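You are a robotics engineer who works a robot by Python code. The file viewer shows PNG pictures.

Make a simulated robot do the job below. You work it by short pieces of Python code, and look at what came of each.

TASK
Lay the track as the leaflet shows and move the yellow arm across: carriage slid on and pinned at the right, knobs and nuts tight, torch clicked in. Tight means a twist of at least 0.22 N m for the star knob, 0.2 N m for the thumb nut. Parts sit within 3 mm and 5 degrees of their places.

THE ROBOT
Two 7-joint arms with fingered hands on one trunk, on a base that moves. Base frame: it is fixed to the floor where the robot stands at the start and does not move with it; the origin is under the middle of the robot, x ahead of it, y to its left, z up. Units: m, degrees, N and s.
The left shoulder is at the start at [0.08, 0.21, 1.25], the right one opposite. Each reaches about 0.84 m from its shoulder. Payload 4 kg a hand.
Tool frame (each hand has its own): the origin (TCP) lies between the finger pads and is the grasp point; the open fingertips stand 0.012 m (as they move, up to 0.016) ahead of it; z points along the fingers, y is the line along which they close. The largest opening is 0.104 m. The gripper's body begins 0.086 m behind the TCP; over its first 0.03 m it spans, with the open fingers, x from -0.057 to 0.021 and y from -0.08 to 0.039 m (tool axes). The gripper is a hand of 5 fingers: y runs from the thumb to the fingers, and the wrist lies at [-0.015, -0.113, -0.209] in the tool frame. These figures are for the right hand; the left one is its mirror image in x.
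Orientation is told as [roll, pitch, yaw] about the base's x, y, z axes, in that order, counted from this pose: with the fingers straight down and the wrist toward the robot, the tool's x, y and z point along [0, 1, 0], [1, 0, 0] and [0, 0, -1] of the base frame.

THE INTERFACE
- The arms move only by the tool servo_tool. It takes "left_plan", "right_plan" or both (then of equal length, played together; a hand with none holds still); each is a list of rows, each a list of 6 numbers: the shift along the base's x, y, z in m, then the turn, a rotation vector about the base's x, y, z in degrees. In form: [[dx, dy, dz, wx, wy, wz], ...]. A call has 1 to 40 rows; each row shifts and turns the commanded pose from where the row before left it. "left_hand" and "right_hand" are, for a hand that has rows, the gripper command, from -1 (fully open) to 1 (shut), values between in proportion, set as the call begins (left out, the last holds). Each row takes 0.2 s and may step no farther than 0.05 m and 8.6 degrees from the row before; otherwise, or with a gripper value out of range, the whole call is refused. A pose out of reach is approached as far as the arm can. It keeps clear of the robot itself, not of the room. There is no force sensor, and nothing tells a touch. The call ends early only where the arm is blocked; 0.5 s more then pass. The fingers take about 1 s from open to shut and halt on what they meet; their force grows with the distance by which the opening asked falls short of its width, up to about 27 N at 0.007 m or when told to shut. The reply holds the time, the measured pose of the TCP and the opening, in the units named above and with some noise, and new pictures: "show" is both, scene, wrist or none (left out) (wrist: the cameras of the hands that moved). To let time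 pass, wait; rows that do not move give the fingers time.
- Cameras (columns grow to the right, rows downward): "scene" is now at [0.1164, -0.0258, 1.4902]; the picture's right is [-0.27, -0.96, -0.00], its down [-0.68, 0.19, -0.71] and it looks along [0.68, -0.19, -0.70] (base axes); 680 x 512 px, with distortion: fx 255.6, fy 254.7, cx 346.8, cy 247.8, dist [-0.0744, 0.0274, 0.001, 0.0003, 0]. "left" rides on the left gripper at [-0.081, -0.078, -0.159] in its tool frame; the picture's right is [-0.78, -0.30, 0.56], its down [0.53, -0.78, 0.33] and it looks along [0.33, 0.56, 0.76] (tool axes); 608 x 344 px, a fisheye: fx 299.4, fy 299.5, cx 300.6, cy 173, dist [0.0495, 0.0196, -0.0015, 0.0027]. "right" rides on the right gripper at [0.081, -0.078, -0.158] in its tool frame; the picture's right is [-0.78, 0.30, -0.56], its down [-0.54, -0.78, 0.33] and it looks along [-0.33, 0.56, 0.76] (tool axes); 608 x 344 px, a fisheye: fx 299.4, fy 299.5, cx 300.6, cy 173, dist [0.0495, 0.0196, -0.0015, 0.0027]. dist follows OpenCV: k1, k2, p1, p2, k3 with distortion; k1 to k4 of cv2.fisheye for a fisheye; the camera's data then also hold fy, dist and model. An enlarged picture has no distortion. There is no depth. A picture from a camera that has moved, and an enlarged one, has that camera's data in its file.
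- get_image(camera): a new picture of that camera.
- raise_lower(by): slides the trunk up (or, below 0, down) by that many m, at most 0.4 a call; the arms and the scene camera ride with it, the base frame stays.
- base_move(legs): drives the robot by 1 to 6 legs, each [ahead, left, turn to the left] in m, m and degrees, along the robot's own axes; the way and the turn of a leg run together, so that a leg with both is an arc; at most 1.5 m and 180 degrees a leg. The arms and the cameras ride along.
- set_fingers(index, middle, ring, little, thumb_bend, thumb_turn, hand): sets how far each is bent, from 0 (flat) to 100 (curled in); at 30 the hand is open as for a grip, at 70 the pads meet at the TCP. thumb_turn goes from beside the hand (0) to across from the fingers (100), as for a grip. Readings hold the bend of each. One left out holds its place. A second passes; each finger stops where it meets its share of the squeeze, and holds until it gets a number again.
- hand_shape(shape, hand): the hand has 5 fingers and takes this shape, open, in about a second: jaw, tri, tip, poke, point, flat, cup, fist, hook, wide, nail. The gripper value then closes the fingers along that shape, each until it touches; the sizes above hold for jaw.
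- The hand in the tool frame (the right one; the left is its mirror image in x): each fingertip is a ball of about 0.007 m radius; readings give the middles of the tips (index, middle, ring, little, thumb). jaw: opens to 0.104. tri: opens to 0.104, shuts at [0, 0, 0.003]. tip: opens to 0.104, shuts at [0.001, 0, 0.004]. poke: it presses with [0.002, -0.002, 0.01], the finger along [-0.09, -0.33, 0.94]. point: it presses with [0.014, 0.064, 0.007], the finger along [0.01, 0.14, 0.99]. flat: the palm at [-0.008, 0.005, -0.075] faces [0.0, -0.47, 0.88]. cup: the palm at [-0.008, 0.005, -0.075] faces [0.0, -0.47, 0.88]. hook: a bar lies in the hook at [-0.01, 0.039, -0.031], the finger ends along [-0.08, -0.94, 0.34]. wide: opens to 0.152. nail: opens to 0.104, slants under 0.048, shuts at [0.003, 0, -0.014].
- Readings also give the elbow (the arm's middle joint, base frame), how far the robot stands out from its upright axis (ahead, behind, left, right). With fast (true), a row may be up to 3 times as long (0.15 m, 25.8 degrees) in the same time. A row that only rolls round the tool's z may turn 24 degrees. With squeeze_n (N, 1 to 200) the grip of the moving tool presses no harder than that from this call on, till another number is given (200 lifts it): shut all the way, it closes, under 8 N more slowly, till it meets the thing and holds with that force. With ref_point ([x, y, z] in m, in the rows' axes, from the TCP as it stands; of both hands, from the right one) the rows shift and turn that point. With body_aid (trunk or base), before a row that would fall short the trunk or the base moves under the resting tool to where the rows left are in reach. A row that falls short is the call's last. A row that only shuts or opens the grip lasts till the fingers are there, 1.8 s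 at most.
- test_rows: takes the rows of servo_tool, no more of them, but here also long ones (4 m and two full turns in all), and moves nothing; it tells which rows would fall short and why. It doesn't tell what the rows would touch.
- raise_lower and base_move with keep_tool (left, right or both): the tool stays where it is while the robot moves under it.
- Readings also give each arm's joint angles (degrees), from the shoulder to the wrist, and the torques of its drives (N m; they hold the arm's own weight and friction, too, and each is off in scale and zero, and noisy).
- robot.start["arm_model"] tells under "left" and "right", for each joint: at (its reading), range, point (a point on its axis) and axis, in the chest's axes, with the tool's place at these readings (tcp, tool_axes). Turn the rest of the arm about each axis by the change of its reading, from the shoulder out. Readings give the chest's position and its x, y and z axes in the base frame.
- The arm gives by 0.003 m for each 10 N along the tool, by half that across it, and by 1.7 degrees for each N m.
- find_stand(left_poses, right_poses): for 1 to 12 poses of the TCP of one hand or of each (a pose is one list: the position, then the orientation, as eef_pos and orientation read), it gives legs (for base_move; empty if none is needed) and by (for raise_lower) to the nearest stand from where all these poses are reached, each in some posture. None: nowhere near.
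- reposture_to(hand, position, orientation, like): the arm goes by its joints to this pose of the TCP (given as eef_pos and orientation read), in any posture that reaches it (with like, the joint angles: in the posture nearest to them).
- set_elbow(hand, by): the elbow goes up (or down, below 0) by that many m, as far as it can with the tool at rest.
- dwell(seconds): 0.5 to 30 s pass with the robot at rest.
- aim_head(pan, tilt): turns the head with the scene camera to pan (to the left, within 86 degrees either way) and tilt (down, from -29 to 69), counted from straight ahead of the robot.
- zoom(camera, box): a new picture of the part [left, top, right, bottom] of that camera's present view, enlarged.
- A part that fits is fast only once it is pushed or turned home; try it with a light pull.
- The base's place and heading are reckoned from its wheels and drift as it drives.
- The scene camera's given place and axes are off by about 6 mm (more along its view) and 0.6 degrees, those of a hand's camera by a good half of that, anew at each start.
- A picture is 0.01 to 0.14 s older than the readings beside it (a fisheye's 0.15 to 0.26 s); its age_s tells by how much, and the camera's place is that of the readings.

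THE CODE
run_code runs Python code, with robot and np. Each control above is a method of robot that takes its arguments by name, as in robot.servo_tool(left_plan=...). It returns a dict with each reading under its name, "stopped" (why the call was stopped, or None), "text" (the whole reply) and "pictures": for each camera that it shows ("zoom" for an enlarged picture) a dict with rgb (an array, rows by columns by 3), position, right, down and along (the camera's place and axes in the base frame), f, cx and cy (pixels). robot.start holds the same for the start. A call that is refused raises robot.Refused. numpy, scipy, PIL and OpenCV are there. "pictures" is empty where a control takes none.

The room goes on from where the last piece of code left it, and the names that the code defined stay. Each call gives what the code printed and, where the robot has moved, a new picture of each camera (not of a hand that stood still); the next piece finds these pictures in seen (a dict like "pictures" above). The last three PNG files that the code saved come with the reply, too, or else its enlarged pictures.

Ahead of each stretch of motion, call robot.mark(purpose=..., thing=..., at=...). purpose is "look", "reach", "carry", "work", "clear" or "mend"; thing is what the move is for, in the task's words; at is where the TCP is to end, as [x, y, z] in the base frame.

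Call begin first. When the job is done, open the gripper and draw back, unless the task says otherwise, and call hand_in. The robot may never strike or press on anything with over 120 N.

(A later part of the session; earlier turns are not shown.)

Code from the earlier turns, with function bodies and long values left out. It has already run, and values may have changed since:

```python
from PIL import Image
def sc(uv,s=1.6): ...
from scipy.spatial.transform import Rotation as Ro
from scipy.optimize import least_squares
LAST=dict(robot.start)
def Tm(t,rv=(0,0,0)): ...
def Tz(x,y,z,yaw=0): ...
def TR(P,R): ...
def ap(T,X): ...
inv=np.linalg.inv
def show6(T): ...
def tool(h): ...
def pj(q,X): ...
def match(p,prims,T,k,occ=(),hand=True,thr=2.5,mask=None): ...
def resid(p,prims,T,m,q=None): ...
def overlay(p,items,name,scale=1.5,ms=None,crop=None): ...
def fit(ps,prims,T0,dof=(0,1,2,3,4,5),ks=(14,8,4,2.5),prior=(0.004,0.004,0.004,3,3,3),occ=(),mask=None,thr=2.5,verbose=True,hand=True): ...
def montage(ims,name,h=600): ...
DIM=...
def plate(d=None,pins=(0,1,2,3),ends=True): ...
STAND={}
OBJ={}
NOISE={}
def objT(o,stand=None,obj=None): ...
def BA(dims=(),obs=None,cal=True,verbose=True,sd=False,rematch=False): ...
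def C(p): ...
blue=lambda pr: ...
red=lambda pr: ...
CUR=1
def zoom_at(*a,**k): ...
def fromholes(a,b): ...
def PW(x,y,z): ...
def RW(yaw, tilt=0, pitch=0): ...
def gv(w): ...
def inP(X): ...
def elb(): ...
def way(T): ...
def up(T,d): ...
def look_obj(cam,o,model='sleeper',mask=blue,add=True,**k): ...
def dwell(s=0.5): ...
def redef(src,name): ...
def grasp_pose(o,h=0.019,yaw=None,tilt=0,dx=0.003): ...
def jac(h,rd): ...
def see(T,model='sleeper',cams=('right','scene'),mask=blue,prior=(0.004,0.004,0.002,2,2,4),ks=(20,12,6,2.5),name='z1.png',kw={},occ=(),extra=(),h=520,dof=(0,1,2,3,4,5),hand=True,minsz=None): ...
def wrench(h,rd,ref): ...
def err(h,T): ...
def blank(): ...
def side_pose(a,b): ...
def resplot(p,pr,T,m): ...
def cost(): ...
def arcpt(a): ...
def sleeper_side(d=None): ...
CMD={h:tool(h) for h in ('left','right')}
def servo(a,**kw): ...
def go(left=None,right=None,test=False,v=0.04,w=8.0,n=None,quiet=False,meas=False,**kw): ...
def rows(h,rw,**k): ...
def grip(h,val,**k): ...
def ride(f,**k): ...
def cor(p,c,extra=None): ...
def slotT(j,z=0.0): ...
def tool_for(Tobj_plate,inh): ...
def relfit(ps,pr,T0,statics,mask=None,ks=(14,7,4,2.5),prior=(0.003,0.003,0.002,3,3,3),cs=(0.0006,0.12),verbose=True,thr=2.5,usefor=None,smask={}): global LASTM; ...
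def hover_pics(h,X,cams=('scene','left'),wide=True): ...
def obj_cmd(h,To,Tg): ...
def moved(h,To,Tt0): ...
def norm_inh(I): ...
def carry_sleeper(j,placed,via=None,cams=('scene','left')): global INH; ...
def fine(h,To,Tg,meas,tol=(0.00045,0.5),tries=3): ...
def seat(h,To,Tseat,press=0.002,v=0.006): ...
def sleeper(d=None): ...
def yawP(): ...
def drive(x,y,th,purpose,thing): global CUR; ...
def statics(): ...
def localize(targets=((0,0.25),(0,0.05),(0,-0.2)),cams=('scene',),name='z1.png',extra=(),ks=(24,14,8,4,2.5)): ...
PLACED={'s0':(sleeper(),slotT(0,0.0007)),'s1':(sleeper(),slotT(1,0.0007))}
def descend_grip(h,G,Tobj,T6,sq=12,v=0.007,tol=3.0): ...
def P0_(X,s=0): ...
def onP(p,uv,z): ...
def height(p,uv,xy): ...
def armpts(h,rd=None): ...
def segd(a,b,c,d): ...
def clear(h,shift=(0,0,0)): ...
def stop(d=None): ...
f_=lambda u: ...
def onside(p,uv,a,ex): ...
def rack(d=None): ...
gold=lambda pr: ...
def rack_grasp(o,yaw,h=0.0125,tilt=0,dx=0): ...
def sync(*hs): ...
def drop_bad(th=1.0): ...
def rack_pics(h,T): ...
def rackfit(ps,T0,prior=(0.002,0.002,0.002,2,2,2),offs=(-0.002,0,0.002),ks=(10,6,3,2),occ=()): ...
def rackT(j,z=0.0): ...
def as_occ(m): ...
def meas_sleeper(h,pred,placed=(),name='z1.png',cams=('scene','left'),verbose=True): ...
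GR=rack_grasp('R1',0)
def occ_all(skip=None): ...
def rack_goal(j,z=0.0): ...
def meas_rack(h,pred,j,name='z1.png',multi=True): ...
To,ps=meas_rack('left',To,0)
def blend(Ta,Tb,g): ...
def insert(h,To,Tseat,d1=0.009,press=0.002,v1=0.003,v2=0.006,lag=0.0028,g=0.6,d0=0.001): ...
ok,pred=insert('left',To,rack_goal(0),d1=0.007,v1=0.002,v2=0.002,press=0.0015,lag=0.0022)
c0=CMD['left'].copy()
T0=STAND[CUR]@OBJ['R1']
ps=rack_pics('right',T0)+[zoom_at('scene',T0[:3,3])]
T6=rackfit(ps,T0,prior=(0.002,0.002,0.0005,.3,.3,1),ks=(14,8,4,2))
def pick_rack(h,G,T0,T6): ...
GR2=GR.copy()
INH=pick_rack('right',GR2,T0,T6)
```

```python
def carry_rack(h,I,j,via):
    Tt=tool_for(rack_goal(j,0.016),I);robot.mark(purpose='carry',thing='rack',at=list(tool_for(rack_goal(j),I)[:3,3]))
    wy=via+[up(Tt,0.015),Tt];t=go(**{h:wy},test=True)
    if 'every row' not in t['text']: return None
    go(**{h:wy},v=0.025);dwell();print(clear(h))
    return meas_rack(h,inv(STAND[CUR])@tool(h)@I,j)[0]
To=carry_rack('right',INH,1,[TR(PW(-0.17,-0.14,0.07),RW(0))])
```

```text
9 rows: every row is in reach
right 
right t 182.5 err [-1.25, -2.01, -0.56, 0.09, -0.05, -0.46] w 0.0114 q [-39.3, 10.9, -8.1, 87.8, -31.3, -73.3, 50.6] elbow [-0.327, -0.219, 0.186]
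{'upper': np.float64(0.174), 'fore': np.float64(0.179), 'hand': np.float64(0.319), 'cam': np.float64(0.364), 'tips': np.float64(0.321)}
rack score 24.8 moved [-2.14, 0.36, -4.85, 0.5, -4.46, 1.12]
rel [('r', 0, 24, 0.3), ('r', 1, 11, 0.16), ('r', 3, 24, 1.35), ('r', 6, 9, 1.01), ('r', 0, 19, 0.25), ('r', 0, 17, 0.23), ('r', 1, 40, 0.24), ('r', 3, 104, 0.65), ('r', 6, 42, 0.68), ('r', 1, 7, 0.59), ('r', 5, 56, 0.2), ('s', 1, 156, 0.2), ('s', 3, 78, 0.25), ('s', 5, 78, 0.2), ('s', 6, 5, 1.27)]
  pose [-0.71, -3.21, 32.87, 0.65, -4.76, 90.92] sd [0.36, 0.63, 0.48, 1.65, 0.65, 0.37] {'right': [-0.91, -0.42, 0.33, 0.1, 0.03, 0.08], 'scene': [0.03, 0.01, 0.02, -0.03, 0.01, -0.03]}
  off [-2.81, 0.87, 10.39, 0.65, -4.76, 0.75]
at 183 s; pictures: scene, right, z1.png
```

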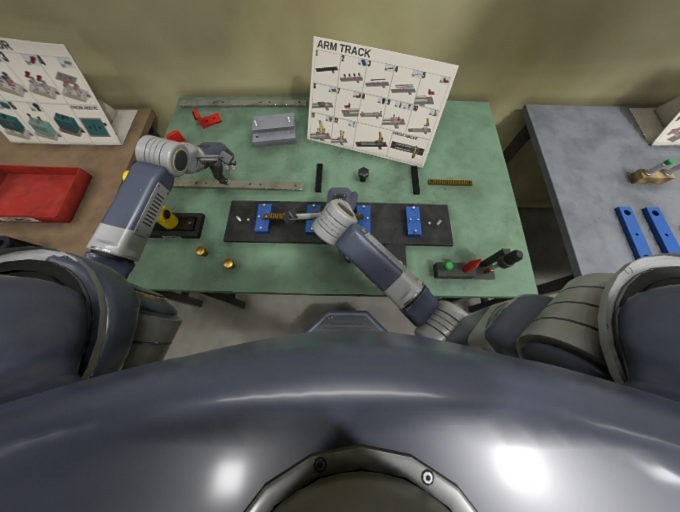

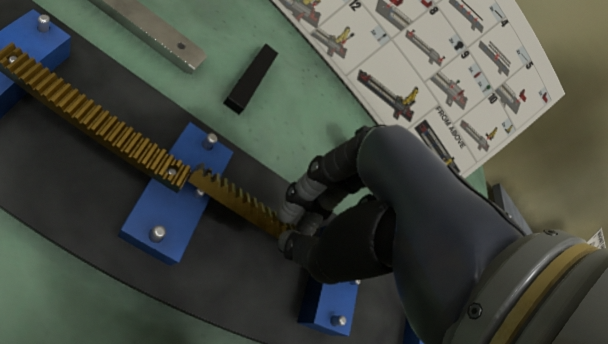

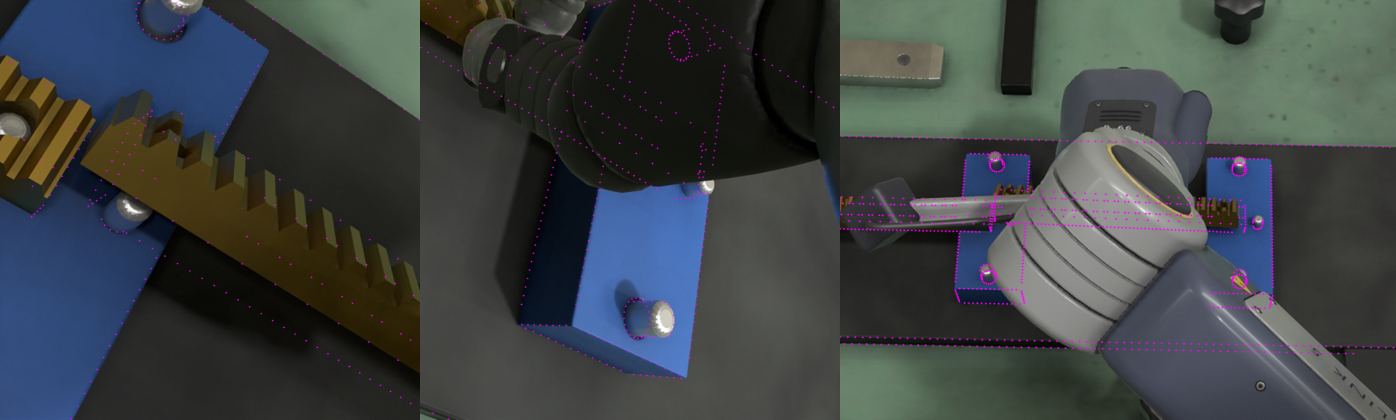

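```python
print(LAST['right_width'],LAST['right_fingertips'])
NOISE.pop((LAST['t'],'right'),None)
Tw=tool('right')@INH
ps=rack_pics('right',Tw)+[zoom_at('scene',Tw[:3,3]),zoom_at('left',Tw[:3,3])]
res_=[]
for rl in (25,35,45,55,65):
  for dx in (-0.003,0):
   for yw in (0,-3):
    Tg=Tw@Tz(dx,0,0.006,yw)@Tm((0,0,0),(np.radians(rl),0,0))@Tz(0,0,-0.005)
    T=fit(ps[:2],rack(),Tg,mask=gold,ks=(30,16,8,4,2),prior=(0.003,0.003,0.003,8,3,3),verbose=False)
    res_.append((sum(np.exp(-0.5*(resid(p,rack(),T,match(p,rack(),T,2,mask=gold))/0.4)**2).sum() for p in ps[:2]),T))
res_.sort(key=lambda a:-a[0]);print([(round(s),show6(inv(STAND[CUR])@T)) for s,T in res_[:3]]);T7=res_[0][1]
print((ap(inv(T7)@tool('right'),LAST['right_fingertips'])*1000).round(1)[[0,1,4]].tolist())
montage([overlay(q,[(rack(),T7)],None) for q in (ps[0],ps[1],ps[3])],'z1.png',560)
```

```text
0.0 [[0.009, 0.012, 0.0036], [-0.0092, 0.0071, 0.0047], [-0.0252, -0.0068, -0.056], [-0.0358, -0.008, -0.0616], [0.0002, -0.0064, 0.0032]]
[(57, [-9.95, 0.25, 45.37, 64.65, 1.37, 87.77]), (56, [-5.12, -6.24, 38.32, 55.9, 3.66, 86.61]), (56, [-3.91, -6.15, 36.95, 52.66, 2.43, 87.24])]
[[8.3, -7.1, 19.7], [-10.0, -6.1, 15.3], [-0.8, 0.1, 3.0]]
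at 183 s; pictures: z1.png
```

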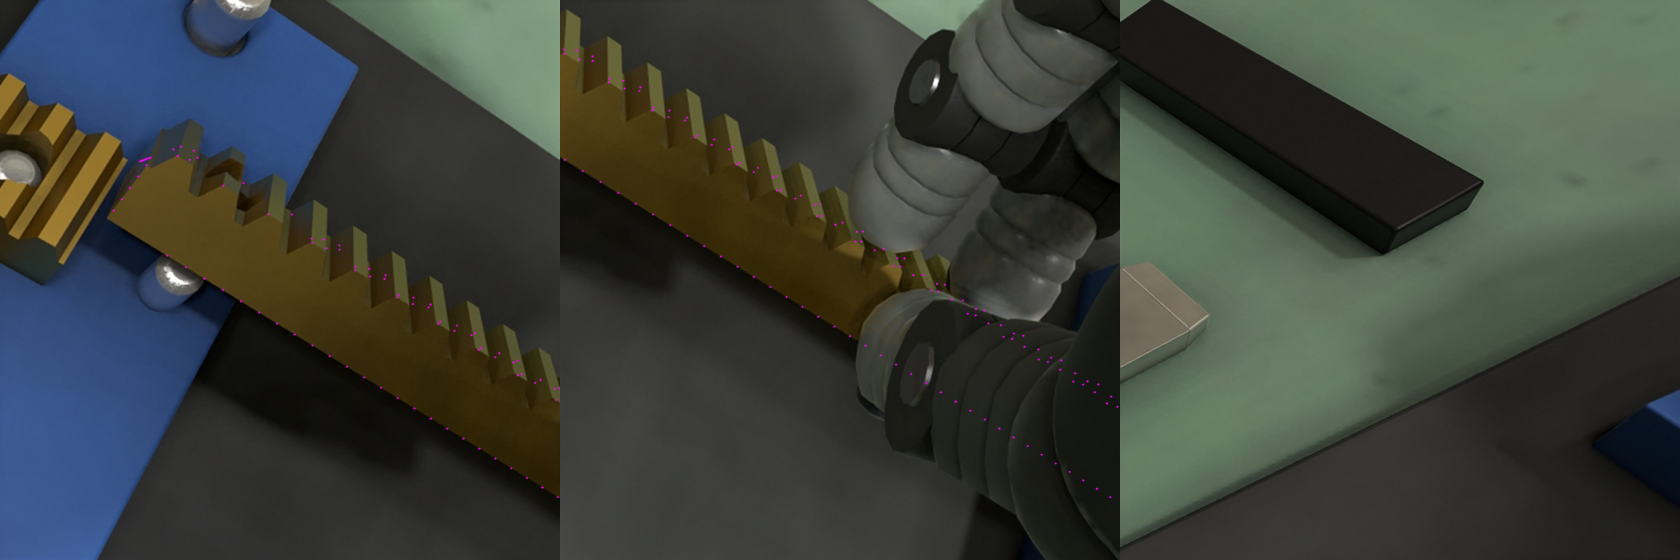

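```python
def rack(d=None):
    d=d or DIM;L,W=d['rl'],d['rw'];m=[('occ',(-L,-W,0),(L,W,d['rb']))]
    for s in(-1,1):
        m+=[('line',(-L,s*W,0),(L,s*W,0),60,[(0,s,0)]),('line',(s*L,-W,0),(s*L,W,0),8,[(s,0,0)]),('line',(s*L,-W,d['rb']),(s*L,W,d['rb']),8)]
        for t in(-1,1): m+=[('line',(s*L,t*W,0),(s*L,t*W,d['rb']),5,[(s,0,0),(0,t,0)])]
    for k in range(24):
        x=(k-11.5)*d['rp']
        for s in(-1,1):
            m+=[('line',(x-0.0004,s*W,d['rh']),(x+0.0004,s*W,d['rh']),1)]
            if 3<=k<=20 or k in(0,23): m+=[('line',(x+s*d['rt'],-W,d['rh']),(x+s*d['rt'],W,d['rh']),2)]
    return m
print(LAST['t']);dwell();print(LAST['t'],LAST['right_width'],LAST['right_fingertips'])
ps=rack_pics('right',Tw)+[zoom_at('scene',Tw[:3,3])]
Image.fromarray(ps[0]['rgb']).resize((1216,1216),Image.LANCZOS).crop((0,150,1216,1150)).save('z1.png')
Image.fromarray(ps[2]['rgb']).crop((150,200,680,450)).resize((1325,625),Image.LANCZOS).save('z2.png')
```

```text
183.1
183.7 0.0 [[0.0081, 0.007, 0.0045], [-0.0088, 0.0062, 0.0045], [-0.0247, -0.0063, -0.0594], [-0.0365, -0.008, -0.0653], [-0.0001, -0.0031, 0.0024]]
at 184 s; pictures: scene, z1.png, z2.png
```

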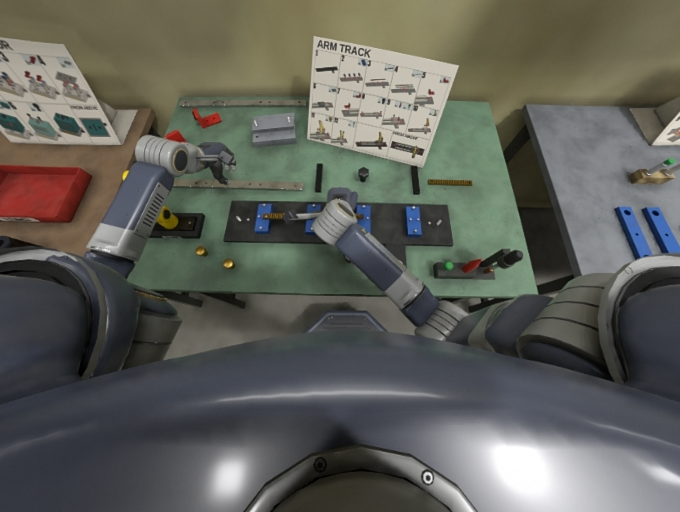

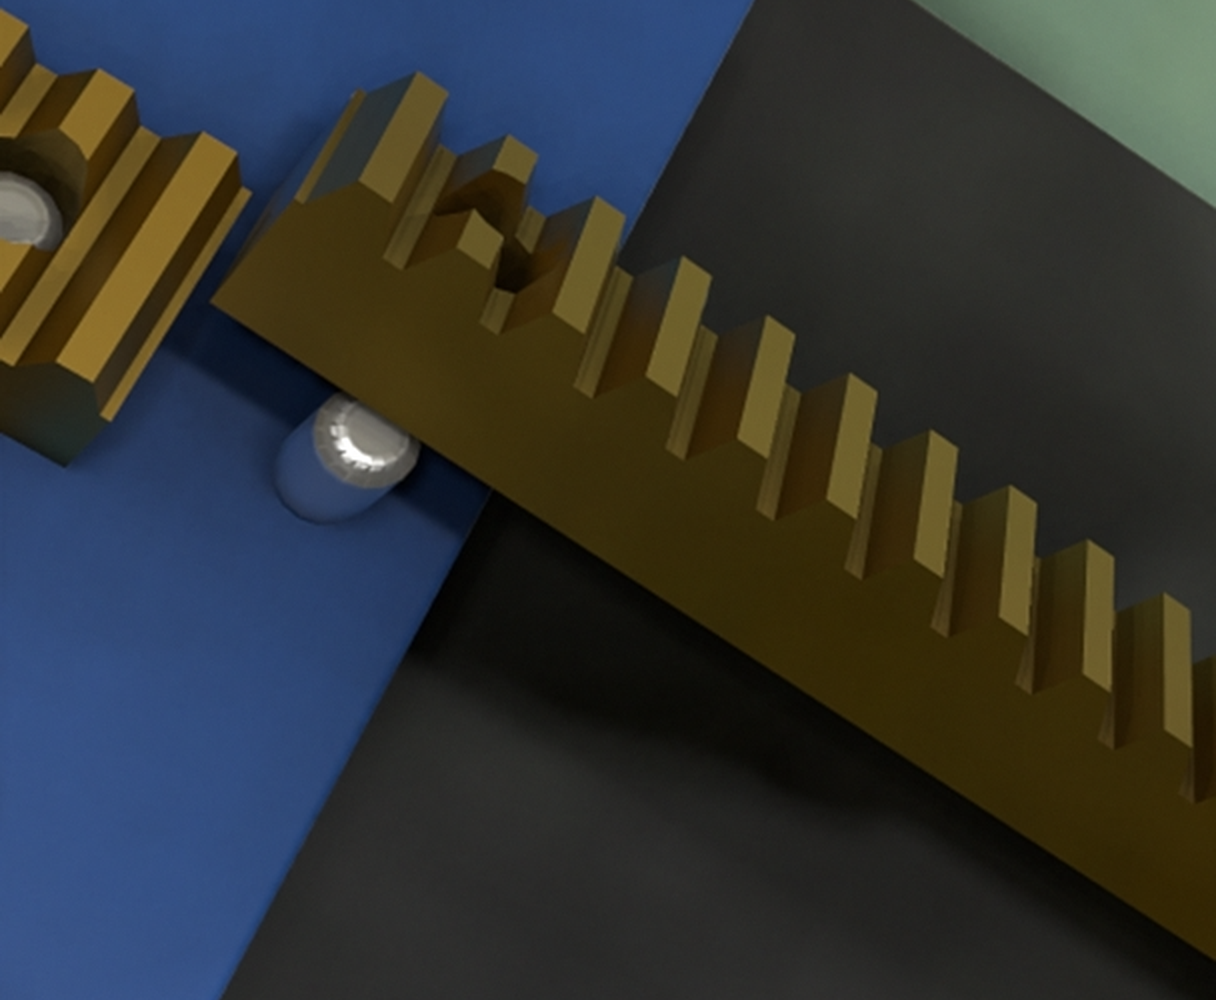

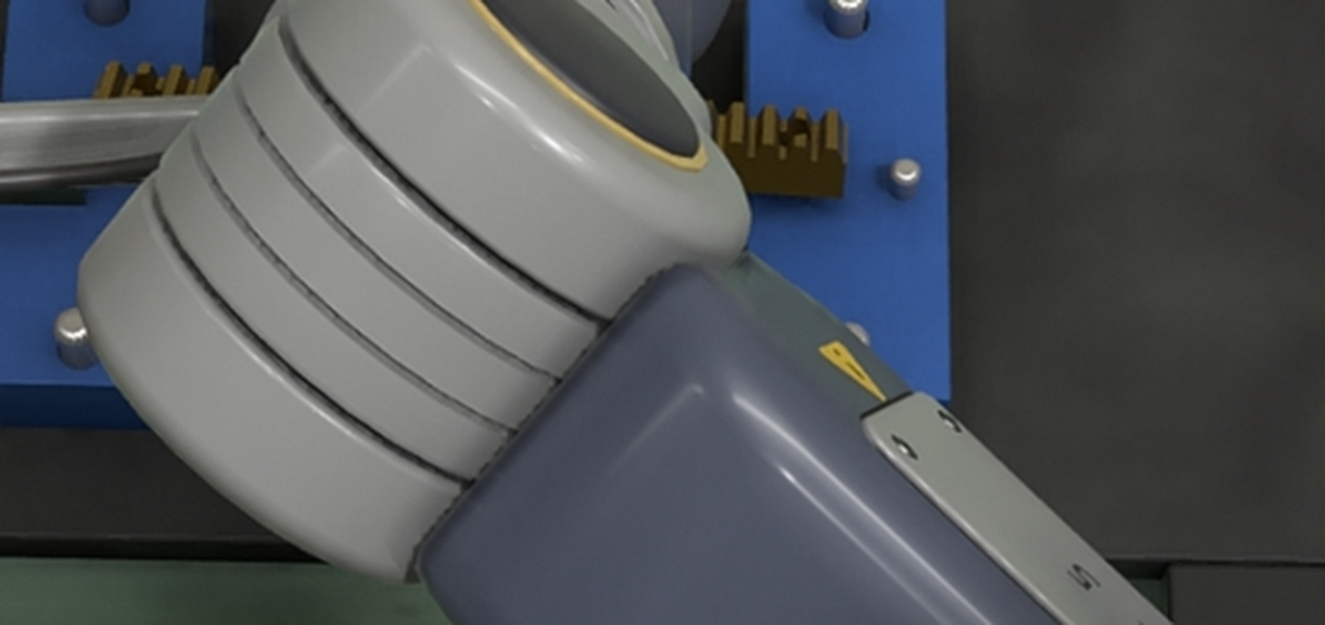

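```python
def pnp(obs,T0,prior=(0.01,0.01,0.01,20,20,20)):
    pri=np.r_[prior[:3],np.radians(prior[3:])]
    def f(x):
        T=T0@Tm(x[:3],x[3:]);return np.r_[np.concatenate([(pj(C(p),ap(T,np.array(X)[None]))[0]-uv) for p,X,uv in obs]),x/pri]
    s=least_squares(f,np.zeros(6),x_scale=pri);print('pnp rms',np.sqrt(np.mean(s.fun[:-6]**2)).round(2));return T0@Tm(s.x[:3],s.x[3:])
L,W,rb,rh,rt,rp=[DIM[k] for k in ('rl','rw','rb','rh','rt','rp')];x0=11.5*rp;x9=2.5*rp
g=lambda u,v:sc((u,v+150),2)
ob=[(ps[0],X,g(*u)) for X,u in (((L,W,0),(211,301)),((L,W,rb),(294,199)),((L,-W,rb),(355,92)),((x0+rt,W,rh),(359,181)),((x0-rt,W,rh),(391,201)),((x0+rt,-W,rh),(418,72)),((x0-rt,-W,rh),(449,92)),((x9+rt,W,rh),(1164,724)),((x9-rt,W,rh),(1192,744)),((x9+rt,-W,rh),(1164,593)),((x9-rt,-W,rh),(1189,611)))]
T7=pnp(ob,STAND[CUR]@rack_goal(1,0.006)@Tm((0,-0.005,0),(0.7,0,0)));print(show6(inv(STAND[CUR])@T7))
ps+=[zoom_at('right',PW(0,0.075,0.02),minsz=1.5),zoom_at('right',PW(-0.04,-0.075,0.02),minsz=1.2)]
st=statics()
To=relfit(ps,rack(),inv(STAND[CUR])@T7,st,mask=gold,ks=(16,10,5,3,2),kobj=4,smask={i:(blue if k[0]=='s' else gold) for i,k in enumerate(['p']+list(PLACED)) if i},prior=(0.002,0.002,0.002,2,2,2))
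print('corners',(ap(To,[[s*L,t*W,z] for s in(1,-1) for t in (1,-1) for z in (0,rh)])*1000).round(1).tolist())
print('tips',(inP(ap(tool('right'),LAST['right_fingertips']))*1000).round(1)[[0,1,4]].tolist(),show6(inv(STAND[CUR])@tool('right')))
montage([overlay(q,[(rack(),STAND[CUR]@To)],None) for q in ps[:3]],'z1.png',500)
```

```text
pnp rms 0.77
[3.29, -0.38, 26.41, 33.92, 0.58, 86.76]
rel [('r', 0, 88, 0.26), ('r', 1, 13, 0.38), ('r', 3, 38, 0.92), ('r', 0, 53, 0.26), ('s', 0, 13, 0.28), ('s', 1, 156, 0.17), ('s', 3, 73, 0.24), ('s', 5, 83, 0.3), ('r', 0, 65, 0.23), ('r', 1, 44, 0.34), ('r', 3, 115, 0.43), ('r', 6, 16, 2.97), ('r', 1, 7, 0.69), ('r', 5, 61, 0.31)]
  pose [3.76, 0.03, 26.88, 32.63, -0.18, 86.98] sd [0.1, 0.24, 0.12, 0.3, 0.17, 0.32] {'right': [-0.0, -0.72, 0.2, 0.01, 0.08, -0.02], 'scene': [0.04, 0.01, 0.06, -0.02, 0.01, -0.03]}
corners [[0.9, 74.8, 31.4], [6.7, 74.5, 40.5], [14.4, 74.1, 22.8], [20.2, 73.8, 31.9], [-6.9, -74.0, 31.0], [-1.1, -74.4, 40.1], [6.6, -74.7, 22.3], [12.4, -75.1, 31.4]]
tips [[6.1, 7.8, 45.2], [5.0, -9.0, 46.0], [-4.3, -0.1, 47.0]] [-1.34, 0.1, 49.58, 176.07, 2.82, 88.75]
at 184 s; pictures: z1.png
```

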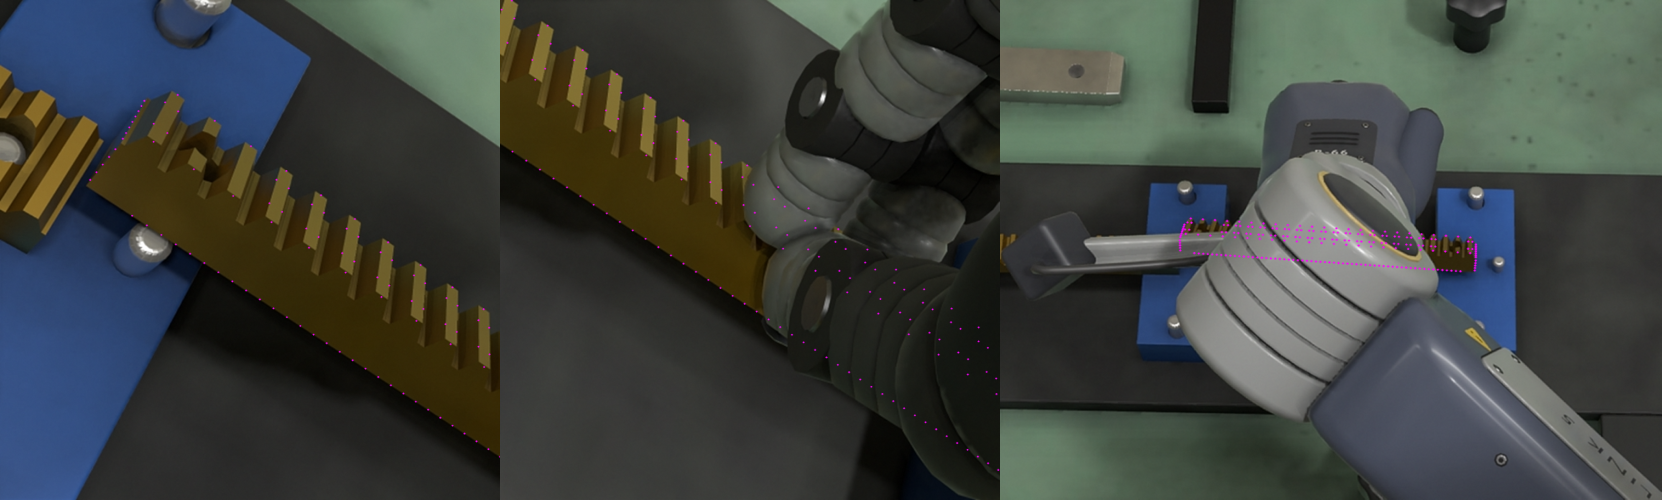

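```python
Tw=STAND[CUR]@To
G=Tw@Tm((0,0,0.0082),(np.pi,0,0))
robot.mark(purpose='mend',thing='rack',at=list(G[:3,3]))
sync('right');c0=CMD['right'].copy()
wy=[up(c0,0.006),blend(up(c0,0.006),G@Tz(0,0,-0.022),0.5),G@Tz(0,0,-0.022),G@Tz(0,0,-0.015)]
t=go(right=wy+[G],test=True)
if 'every row' in t['text']:
    r=go(right=wy,v=0.006,w=6,right_hand=gv(0.032));dwell()
    ps=rack_pics('right',Tw)+[zoom_at('scene',Tw[:3,3])];T6=rackfit(ps[:2],Tw,ks=(14,8,4,2))
    print((ap(inv(T6)@tool('right'),LAST['right_fingertips'])*1000).round(1)[[0,1,4]].tolist())
    montage([overlay(q,[(rack(),T6)],None) for q in ps],'z1.png',400)
```

```text
7 rows: every row is in reach
right 
right t 186.9 err [0.75, -0.06, 0.08, 0.22, 0.13, -0.01] w 0.0327 q [-30.9, 34.4, 2.6, 62.7, -3.4, -93.1, 31.8] elbow [-0.228, -0.161, 0.227]
rack score 150.9 moved [0.41, -0.5, 0.35, 1.23, 0.03, -0.34]
[[8.7, -22.2, 19.9], [-8.3, -22.1, 19.4], [-0.7, 24.2, 19.5]]
at 187 s; pictures: scene, right, z1.png
```

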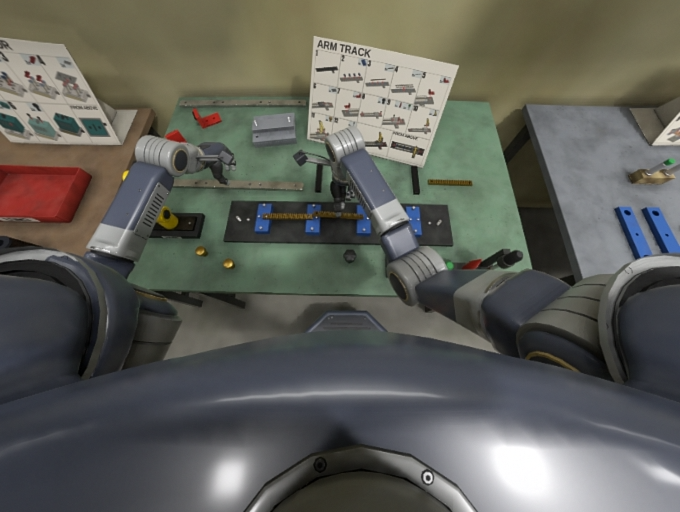

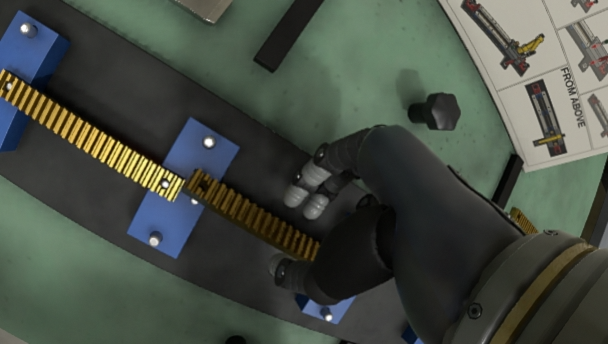

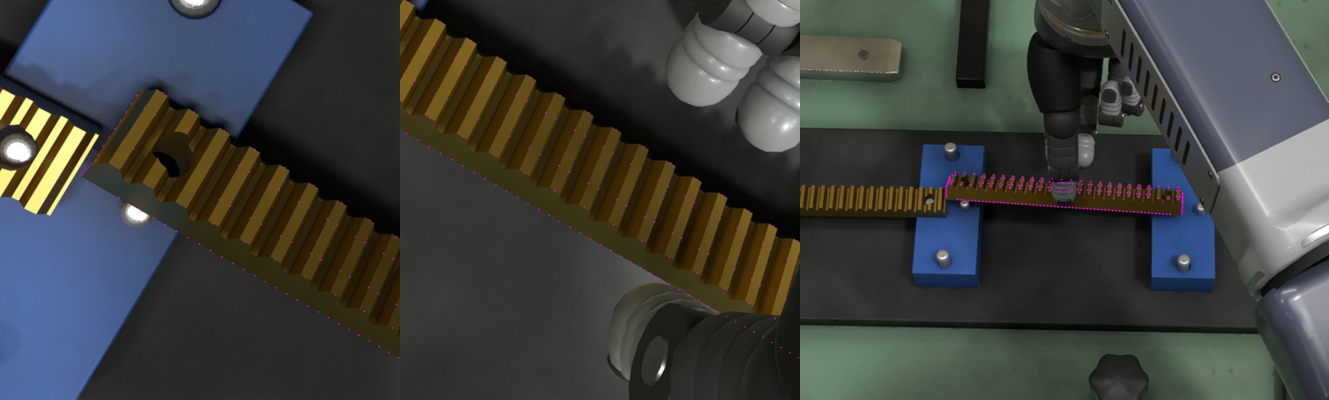

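```python
G=T6@Tm((0,0,0.0072),(np.pi,0,0))
go(right=G,v=0.005);grip('right',1,squeeze_n=12)
c0=CMD['right'].copy()
go(right=up(c0,0.012),v=0.005);dwell()
Tg=tool('right')@Tm((0,0,0.0072),(np.pi,0,0));ps=rack_pics('right',Tg)+[zoom_at('scene',Tg[:3,3])];T7=rackfit(ps,Tg,ks=(24,12,6,3,2),prior=(0.002,0.003,0.002,4,2,2))
INH=inv(tool('right'))@T7;print('in hand',show6(INH),(ap(inv(INH),LAST['right_fingertips'])*1000).round(1)[[0,1,4]].tolist())
montage([overlay(q,[(rack(),T7)],None) for q in ps],'z1.png',400)
```

```text
right t 188.6 err [0.67, -0.26, 0.01, 0.26, 0.19, 0.26] w 0.0327 q [-31.3, 33.6, 2.8, 61.3, -2.9, -92.1, 32.2] elbow [-0.231, -0.165, 0.227]
grip 0.0116 [65.0, 66.0, 97.0, 97.0, 65.0, 100.0] [[9.6, 12.2, 4.8], [-8.3, 12.3, 3.4], [-25.4, -6.9, -57.4], [-36.2, -7.5, -64.2], [0.4, -14.1, 3.0]]
right t 191.2 err [0.54, -0.19, -0.09, 0.25, -0.01, 0.26] w 0.0119 q [-31.3, 33.9, 2.7, 63.1, -3.0, -94.2, 32.2] elbow [-0.229, -0.162, 0.23]
rack score 197.2 moved [-0.1, 1.42, -0.19, 2.79, -0.19, 0.97]
in hand [-0.1, -1.42, 7.39, -177.21, 0.19, -0.97] [[9.2, -12.2, 4.6], [-9.1, -13.4, 4.5], [0.1, 12.1, 4.9]]
at 192 s; pictures: scene, right, z1.png
```

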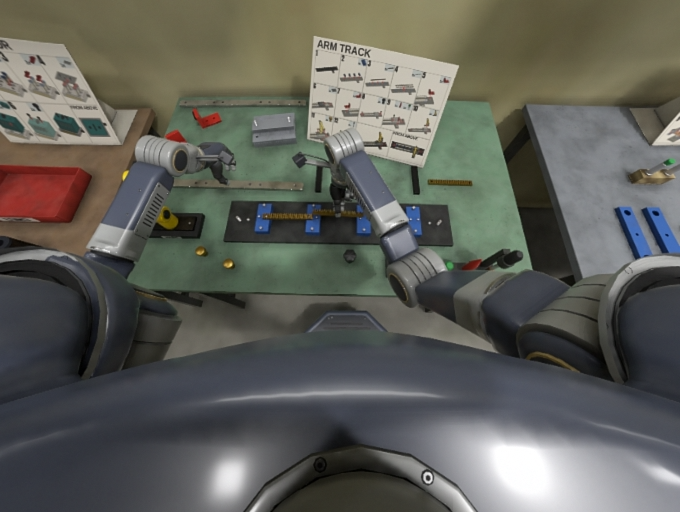

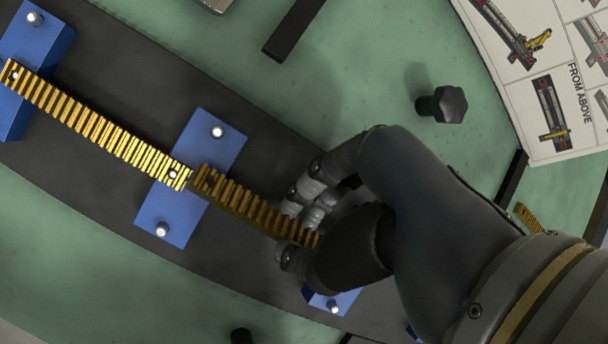

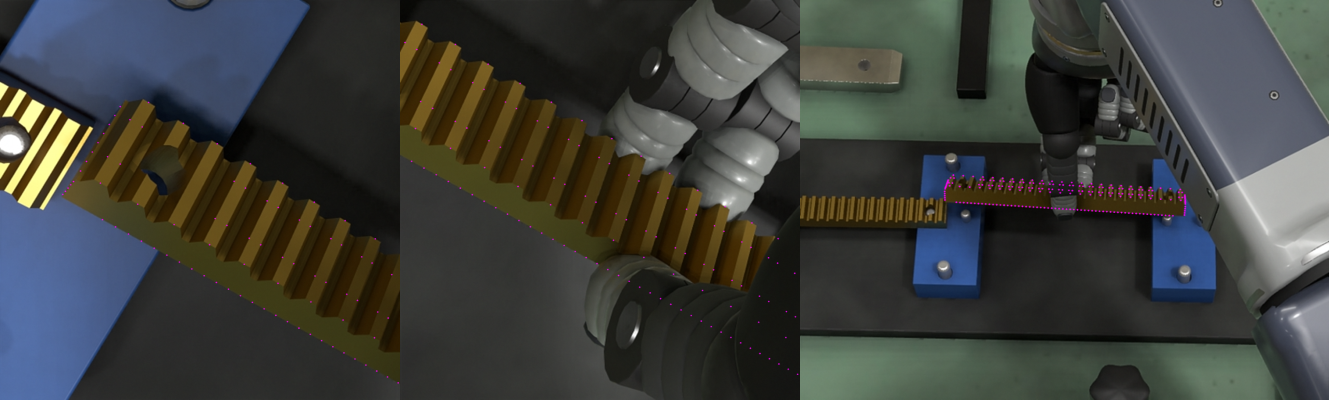

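```python
To=inv(STAND[CUR])@T7;Tt0=tool('right')
robot.mark(purpose='carry',thing='rack',at=list(tool_for(rack_goal(1),INH)[:3,3]))
go(right=obj_cmd('right',To,rack_goal(1,0.0135)),v=0.005,w=7);dwell()
T=STAND[CUR]@PLACED['r0'][1];pp=[zoom_at('right',ap(T,[-0.05,0,0])),zoom_at('scene',T[:3,3])]
PLACED['r0']=(rack(),inv(STAND[CUR])@fit(pp[1:],rack(),T,dof=(0,1,5),mask=gold,ks=(4,2),prior=(.0007,.0007,.001,1,1,.3)))
To,ps=meas_rack('right',moved('right',To,Tt0),1)
```

```text
right t 193.6 err [-0.19, 0.74, 0.18, -0.04, 0.28, 0.19] w 0.0116 q [-38.1, 10.1, -7.0, 87.8, -28.2, -70.8, 49.5] elbow [-0.332, -0.223, 0.188]
fit [('scene', 108, 0.15)] sd [0.05, 0.05, 0.07] moved [0.8, -0.92, -0.0, 0.0, 0.0, 0.25]
rack score 129.2 moved [-0.19, 0.21, -0.37, -0.35, 0.17, 0.01]
rel [('r', 0, 71, 0.12), ('r', 1, 12, 0.64), ('r', 3, 45, 0.84), ('r', 6, 16, 1.4), ('r', 0, 68, 0.1), ('r', 0, 59, 0.2), ('r', 1, 42, 0.5), ('r', 3, 133, 0.82), ('r', 6, 72, 0.63), ('r', 0, 16, 0.3), ('r', 5, 32, 0.46), ('s', 0, 16, 0.55), ('s', 1, 167, 0.34), ('s', 3, 102, 0.33), ('s', 5, 63, 0.17), ('s', 6, 40, 0.67)]
  pose [-0.48, -0.69, 35.74, 0.02, 0.33, 90.08] sd [0.07, 0.08, 0.16, 0.25, 0.18, 0.11] {'right': [1.2, -0.39, 0.32, -0.08, -0.06, -0.1], 'scene': [0.01, -0.11, -0.03, -0.03, 0.01, -0.01]}
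  off [-0.29, 0.63, 13.26, 0.02, 0.33, -0.09]
at 194 s; pictures: scene, right, z1.png
```

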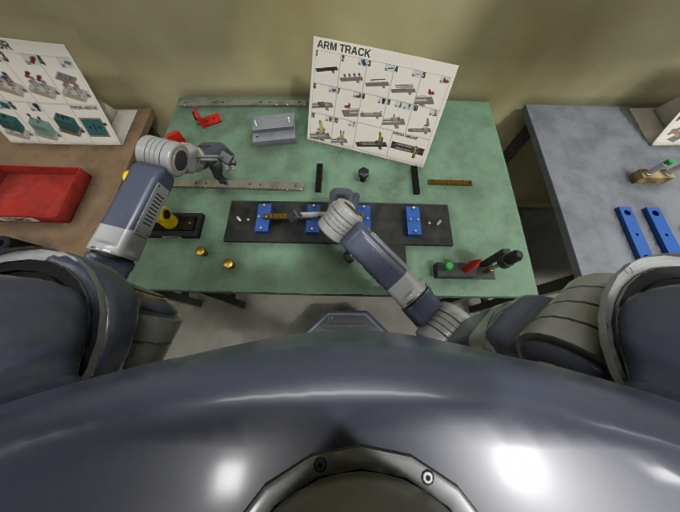

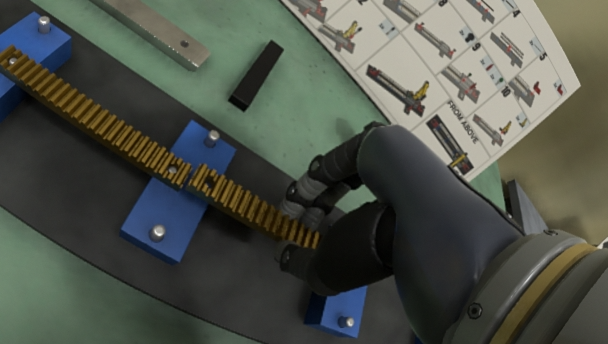

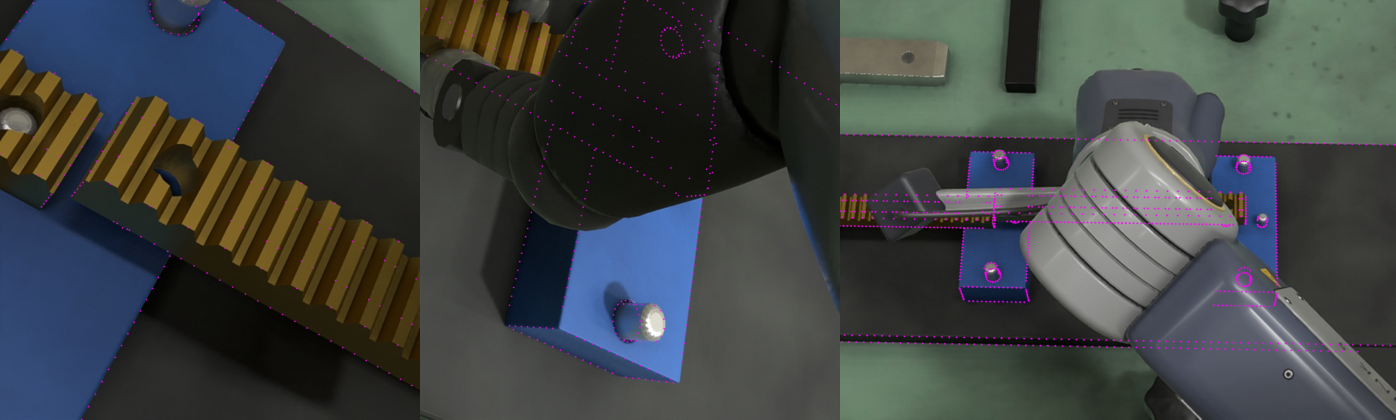

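```python
ok,pred=insert('right',To,rack_goal(1),d1=0.0105,v1=0.0025,v2=0.002,press=0.0015,lag=0.0022,g=0.8,d0=0.002)
To2,ps=meas_rack('right',pred,1)
```

```text
entry: short by -0.2 mm [-0.42, -0.82, 25.04, 0.11, -0.18, 90.2] [1.2 1.  0.8]
seat [0.09, -1.71, 24.04, 0.11, -0.18, 90.3] [ 0.2 -0.4  3. ]
rack score 132.3 moved [0.86, 0.51, -0.29, 0.24, 0.26, -0.09]
rel [('r', 0, 71, 0.09), ('r', 1, 4, 0.26), ('r', 3, 27, 0.82), ('r', 6, 17, 1.88), ('r', 0, 66, 0.09), ('r', 0, 60, 0.08), ('r', 1, 40, 0.51), ('r', 3, 127, 0.74), ('r', 6, 69, 0.49), ('r', 0, 10, 0.19), ('r', 5, 32, 0.35), ('s', 1, 163, 0.27), ('s', 3, 120, 0.28), ('s', 5, 65, 0.16), ('s', 6, 34, 0.56)]
  pose [-0.17, -0.45, 22.7, 0.51, -0.02, 90.13] sd [0.07, 0.08, 0.16, 0.25, 0.18, 0.11] {'right': [-0.39, -0.59, 0.94, -0.17, -0.12, 0.04], 'scene': [0.03, -0.1, -0.18, -0.03, 0.0, -0.01]}
  off [-0.04, 0.32, 0.21, 0.51, -0.02, -0.03]
at 197 s; pictures: scene, right, z1.png
```

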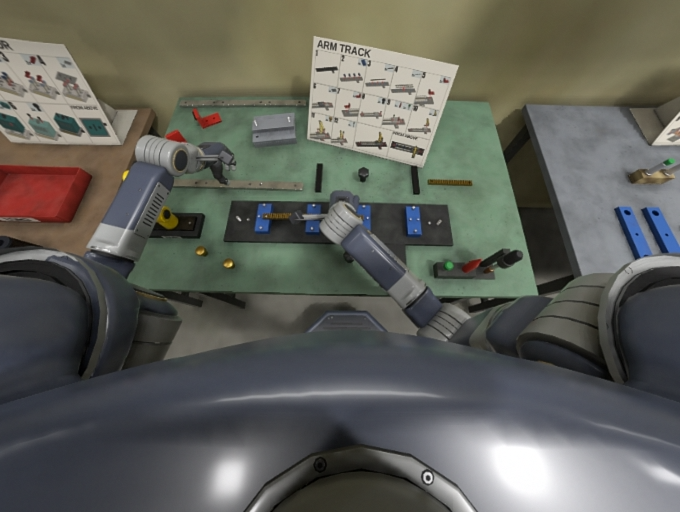

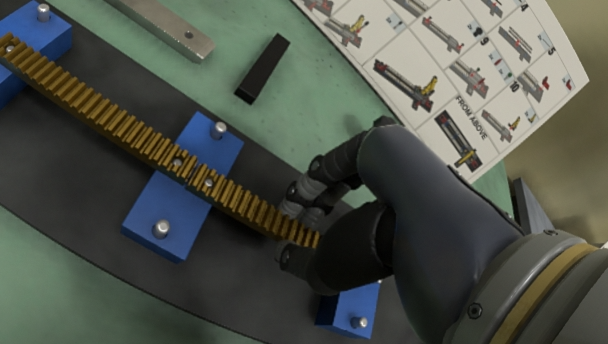

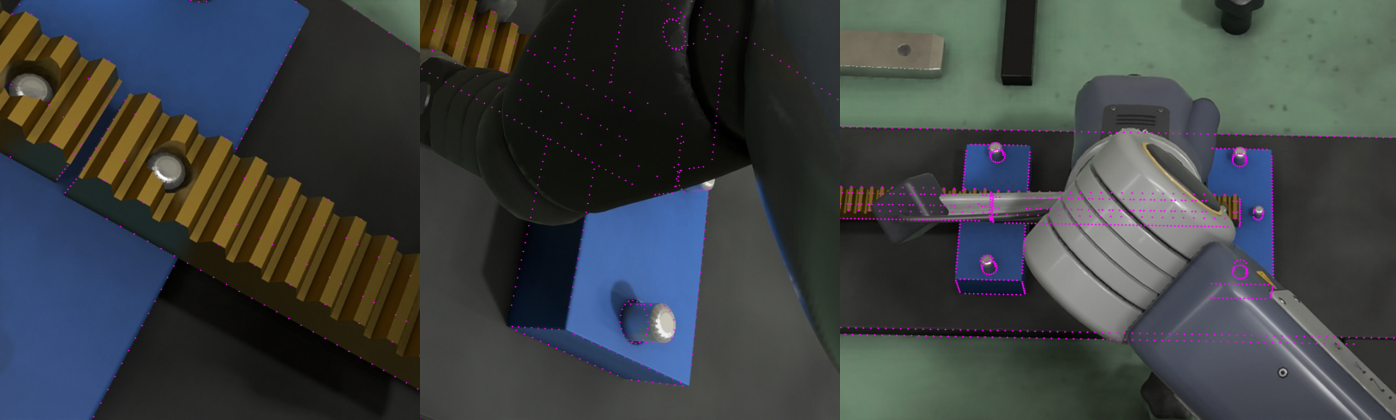

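```python
import inspect
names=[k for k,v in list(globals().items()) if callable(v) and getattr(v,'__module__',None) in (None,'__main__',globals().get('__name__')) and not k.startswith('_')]
print(names)
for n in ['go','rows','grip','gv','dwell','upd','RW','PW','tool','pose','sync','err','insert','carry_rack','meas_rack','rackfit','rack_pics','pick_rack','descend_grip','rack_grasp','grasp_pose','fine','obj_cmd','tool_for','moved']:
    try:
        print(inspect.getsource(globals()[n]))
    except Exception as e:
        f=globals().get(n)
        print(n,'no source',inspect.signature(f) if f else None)
blank()
```

```text
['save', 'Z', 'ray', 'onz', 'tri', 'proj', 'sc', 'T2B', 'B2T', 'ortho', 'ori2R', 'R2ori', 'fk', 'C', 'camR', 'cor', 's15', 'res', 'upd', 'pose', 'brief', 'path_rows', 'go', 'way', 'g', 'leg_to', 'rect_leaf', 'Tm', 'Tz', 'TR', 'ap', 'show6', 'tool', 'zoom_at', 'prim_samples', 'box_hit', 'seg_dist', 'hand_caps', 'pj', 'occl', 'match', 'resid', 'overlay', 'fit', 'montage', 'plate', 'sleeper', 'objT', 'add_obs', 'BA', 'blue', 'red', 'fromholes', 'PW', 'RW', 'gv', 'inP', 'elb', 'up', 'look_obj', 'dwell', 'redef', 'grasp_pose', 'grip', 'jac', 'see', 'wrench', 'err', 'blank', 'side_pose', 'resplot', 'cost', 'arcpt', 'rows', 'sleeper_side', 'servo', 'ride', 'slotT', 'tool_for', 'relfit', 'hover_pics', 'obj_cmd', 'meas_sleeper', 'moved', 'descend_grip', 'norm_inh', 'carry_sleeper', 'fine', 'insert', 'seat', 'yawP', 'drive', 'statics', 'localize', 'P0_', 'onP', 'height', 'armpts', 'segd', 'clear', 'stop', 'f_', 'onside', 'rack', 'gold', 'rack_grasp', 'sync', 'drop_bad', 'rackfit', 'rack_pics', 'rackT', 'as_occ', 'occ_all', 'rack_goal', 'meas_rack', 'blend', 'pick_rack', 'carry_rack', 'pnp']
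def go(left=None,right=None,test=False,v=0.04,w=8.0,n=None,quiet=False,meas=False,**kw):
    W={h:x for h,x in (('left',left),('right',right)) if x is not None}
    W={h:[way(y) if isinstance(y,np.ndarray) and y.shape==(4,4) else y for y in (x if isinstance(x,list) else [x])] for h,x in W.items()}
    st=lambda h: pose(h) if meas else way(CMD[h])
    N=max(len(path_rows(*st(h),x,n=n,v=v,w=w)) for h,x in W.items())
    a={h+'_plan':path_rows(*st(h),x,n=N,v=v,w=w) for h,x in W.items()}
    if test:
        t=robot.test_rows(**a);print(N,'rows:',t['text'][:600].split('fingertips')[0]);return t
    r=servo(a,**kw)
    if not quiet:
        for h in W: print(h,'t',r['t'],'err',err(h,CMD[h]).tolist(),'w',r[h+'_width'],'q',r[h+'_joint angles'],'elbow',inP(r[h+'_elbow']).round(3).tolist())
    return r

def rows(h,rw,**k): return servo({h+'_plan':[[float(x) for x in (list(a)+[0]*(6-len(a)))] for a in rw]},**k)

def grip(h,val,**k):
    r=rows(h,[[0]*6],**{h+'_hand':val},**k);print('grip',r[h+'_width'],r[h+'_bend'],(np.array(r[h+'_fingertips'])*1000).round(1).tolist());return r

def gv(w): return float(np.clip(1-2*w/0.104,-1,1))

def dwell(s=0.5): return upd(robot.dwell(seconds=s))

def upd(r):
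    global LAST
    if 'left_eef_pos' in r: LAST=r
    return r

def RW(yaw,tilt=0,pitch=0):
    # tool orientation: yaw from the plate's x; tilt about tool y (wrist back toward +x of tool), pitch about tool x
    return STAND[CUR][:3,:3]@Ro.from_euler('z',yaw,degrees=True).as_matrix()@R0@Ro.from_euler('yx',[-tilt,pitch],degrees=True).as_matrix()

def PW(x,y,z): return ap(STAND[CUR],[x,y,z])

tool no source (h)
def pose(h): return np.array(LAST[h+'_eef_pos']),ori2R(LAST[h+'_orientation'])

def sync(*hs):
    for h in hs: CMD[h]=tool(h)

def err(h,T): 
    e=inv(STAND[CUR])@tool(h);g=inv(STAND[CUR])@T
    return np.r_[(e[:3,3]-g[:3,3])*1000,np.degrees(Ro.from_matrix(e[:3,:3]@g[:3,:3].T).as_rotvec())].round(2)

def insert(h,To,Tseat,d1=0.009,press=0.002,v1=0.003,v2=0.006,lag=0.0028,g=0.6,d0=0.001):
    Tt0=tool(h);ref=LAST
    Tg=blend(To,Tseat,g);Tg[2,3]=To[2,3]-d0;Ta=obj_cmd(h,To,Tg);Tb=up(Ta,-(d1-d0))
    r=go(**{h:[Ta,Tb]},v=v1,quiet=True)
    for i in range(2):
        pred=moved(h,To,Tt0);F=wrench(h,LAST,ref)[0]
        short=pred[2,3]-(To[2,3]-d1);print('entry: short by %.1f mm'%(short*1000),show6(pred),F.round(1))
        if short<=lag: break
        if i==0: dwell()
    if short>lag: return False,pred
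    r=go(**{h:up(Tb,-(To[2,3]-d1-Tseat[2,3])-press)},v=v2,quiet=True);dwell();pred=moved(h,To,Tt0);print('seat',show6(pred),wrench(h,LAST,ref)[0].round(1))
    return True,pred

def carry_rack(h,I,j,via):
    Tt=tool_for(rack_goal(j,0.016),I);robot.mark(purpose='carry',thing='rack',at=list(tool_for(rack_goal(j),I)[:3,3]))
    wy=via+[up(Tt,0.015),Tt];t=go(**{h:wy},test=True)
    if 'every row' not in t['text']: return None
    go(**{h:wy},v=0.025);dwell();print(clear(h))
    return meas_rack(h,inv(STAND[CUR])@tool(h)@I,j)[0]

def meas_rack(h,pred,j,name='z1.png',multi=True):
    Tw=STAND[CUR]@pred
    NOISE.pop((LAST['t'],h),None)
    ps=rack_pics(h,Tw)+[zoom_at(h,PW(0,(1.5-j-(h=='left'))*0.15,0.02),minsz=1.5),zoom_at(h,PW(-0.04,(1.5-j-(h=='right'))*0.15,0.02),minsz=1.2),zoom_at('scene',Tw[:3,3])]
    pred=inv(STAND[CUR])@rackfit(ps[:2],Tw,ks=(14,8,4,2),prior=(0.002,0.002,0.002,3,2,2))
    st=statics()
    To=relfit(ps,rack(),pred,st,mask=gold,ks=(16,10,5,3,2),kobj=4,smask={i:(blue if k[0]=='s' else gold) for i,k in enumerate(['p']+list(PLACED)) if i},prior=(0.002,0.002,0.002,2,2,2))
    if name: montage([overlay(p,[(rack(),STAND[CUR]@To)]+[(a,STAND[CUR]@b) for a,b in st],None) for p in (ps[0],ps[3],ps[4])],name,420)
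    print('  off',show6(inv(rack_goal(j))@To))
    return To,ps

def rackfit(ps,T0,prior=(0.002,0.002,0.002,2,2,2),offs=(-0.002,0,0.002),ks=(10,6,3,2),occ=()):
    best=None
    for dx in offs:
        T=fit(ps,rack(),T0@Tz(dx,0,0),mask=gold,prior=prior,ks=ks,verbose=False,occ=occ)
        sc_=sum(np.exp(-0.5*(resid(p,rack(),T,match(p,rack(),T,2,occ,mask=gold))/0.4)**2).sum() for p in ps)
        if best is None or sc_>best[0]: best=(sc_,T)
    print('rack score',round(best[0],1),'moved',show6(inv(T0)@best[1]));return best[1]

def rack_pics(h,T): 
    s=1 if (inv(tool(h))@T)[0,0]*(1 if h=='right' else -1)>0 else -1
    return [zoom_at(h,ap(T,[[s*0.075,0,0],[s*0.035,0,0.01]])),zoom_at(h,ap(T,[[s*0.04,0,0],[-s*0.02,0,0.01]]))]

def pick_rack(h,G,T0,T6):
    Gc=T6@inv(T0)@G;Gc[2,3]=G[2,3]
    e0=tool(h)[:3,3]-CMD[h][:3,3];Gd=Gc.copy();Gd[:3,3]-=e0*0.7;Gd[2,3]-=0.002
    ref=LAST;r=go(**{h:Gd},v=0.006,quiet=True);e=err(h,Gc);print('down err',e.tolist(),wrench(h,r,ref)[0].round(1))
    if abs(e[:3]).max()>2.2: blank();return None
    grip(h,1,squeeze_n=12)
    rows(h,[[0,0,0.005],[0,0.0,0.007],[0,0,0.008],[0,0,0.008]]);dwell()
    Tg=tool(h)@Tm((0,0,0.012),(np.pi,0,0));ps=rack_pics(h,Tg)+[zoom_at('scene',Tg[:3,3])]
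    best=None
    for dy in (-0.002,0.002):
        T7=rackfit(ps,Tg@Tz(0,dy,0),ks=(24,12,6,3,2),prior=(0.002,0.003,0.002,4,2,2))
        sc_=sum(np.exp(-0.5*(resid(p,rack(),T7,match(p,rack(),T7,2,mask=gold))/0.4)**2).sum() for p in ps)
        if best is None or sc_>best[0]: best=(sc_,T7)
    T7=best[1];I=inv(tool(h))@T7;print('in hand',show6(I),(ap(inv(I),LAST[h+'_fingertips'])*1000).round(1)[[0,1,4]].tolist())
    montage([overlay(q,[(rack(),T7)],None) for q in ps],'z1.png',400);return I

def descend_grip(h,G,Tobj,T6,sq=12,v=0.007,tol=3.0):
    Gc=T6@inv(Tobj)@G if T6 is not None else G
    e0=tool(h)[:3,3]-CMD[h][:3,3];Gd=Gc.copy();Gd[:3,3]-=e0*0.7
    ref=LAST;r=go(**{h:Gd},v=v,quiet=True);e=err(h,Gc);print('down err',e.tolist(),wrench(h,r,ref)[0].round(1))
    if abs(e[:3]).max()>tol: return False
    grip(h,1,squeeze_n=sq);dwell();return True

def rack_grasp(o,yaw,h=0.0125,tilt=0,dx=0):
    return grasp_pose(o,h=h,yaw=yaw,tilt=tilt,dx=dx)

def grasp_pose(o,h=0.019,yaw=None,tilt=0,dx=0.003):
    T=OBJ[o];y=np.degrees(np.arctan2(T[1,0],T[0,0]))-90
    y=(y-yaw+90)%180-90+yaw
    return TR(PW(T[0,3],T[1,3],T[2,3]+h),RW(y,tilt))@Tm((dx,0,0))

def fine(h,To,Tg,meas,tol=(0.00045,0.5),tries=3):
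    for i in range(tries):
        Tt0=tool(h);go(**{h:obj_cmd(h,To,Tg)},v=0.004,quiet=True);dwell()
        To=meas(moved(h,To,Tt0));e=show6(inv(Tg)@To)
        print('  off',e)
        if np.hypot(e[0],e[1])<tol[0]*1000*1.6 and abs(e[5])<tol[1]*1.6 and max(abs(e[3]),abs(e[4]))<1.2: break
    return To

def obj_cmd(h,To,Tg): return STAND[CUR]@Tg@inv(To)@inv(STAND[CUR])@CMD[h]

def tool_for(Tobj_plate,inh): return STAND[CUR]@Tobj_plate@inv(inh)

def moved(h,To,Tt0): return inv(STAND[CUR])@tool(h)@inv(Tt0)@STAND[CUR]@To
at 197 s; pictures: z0.png
```

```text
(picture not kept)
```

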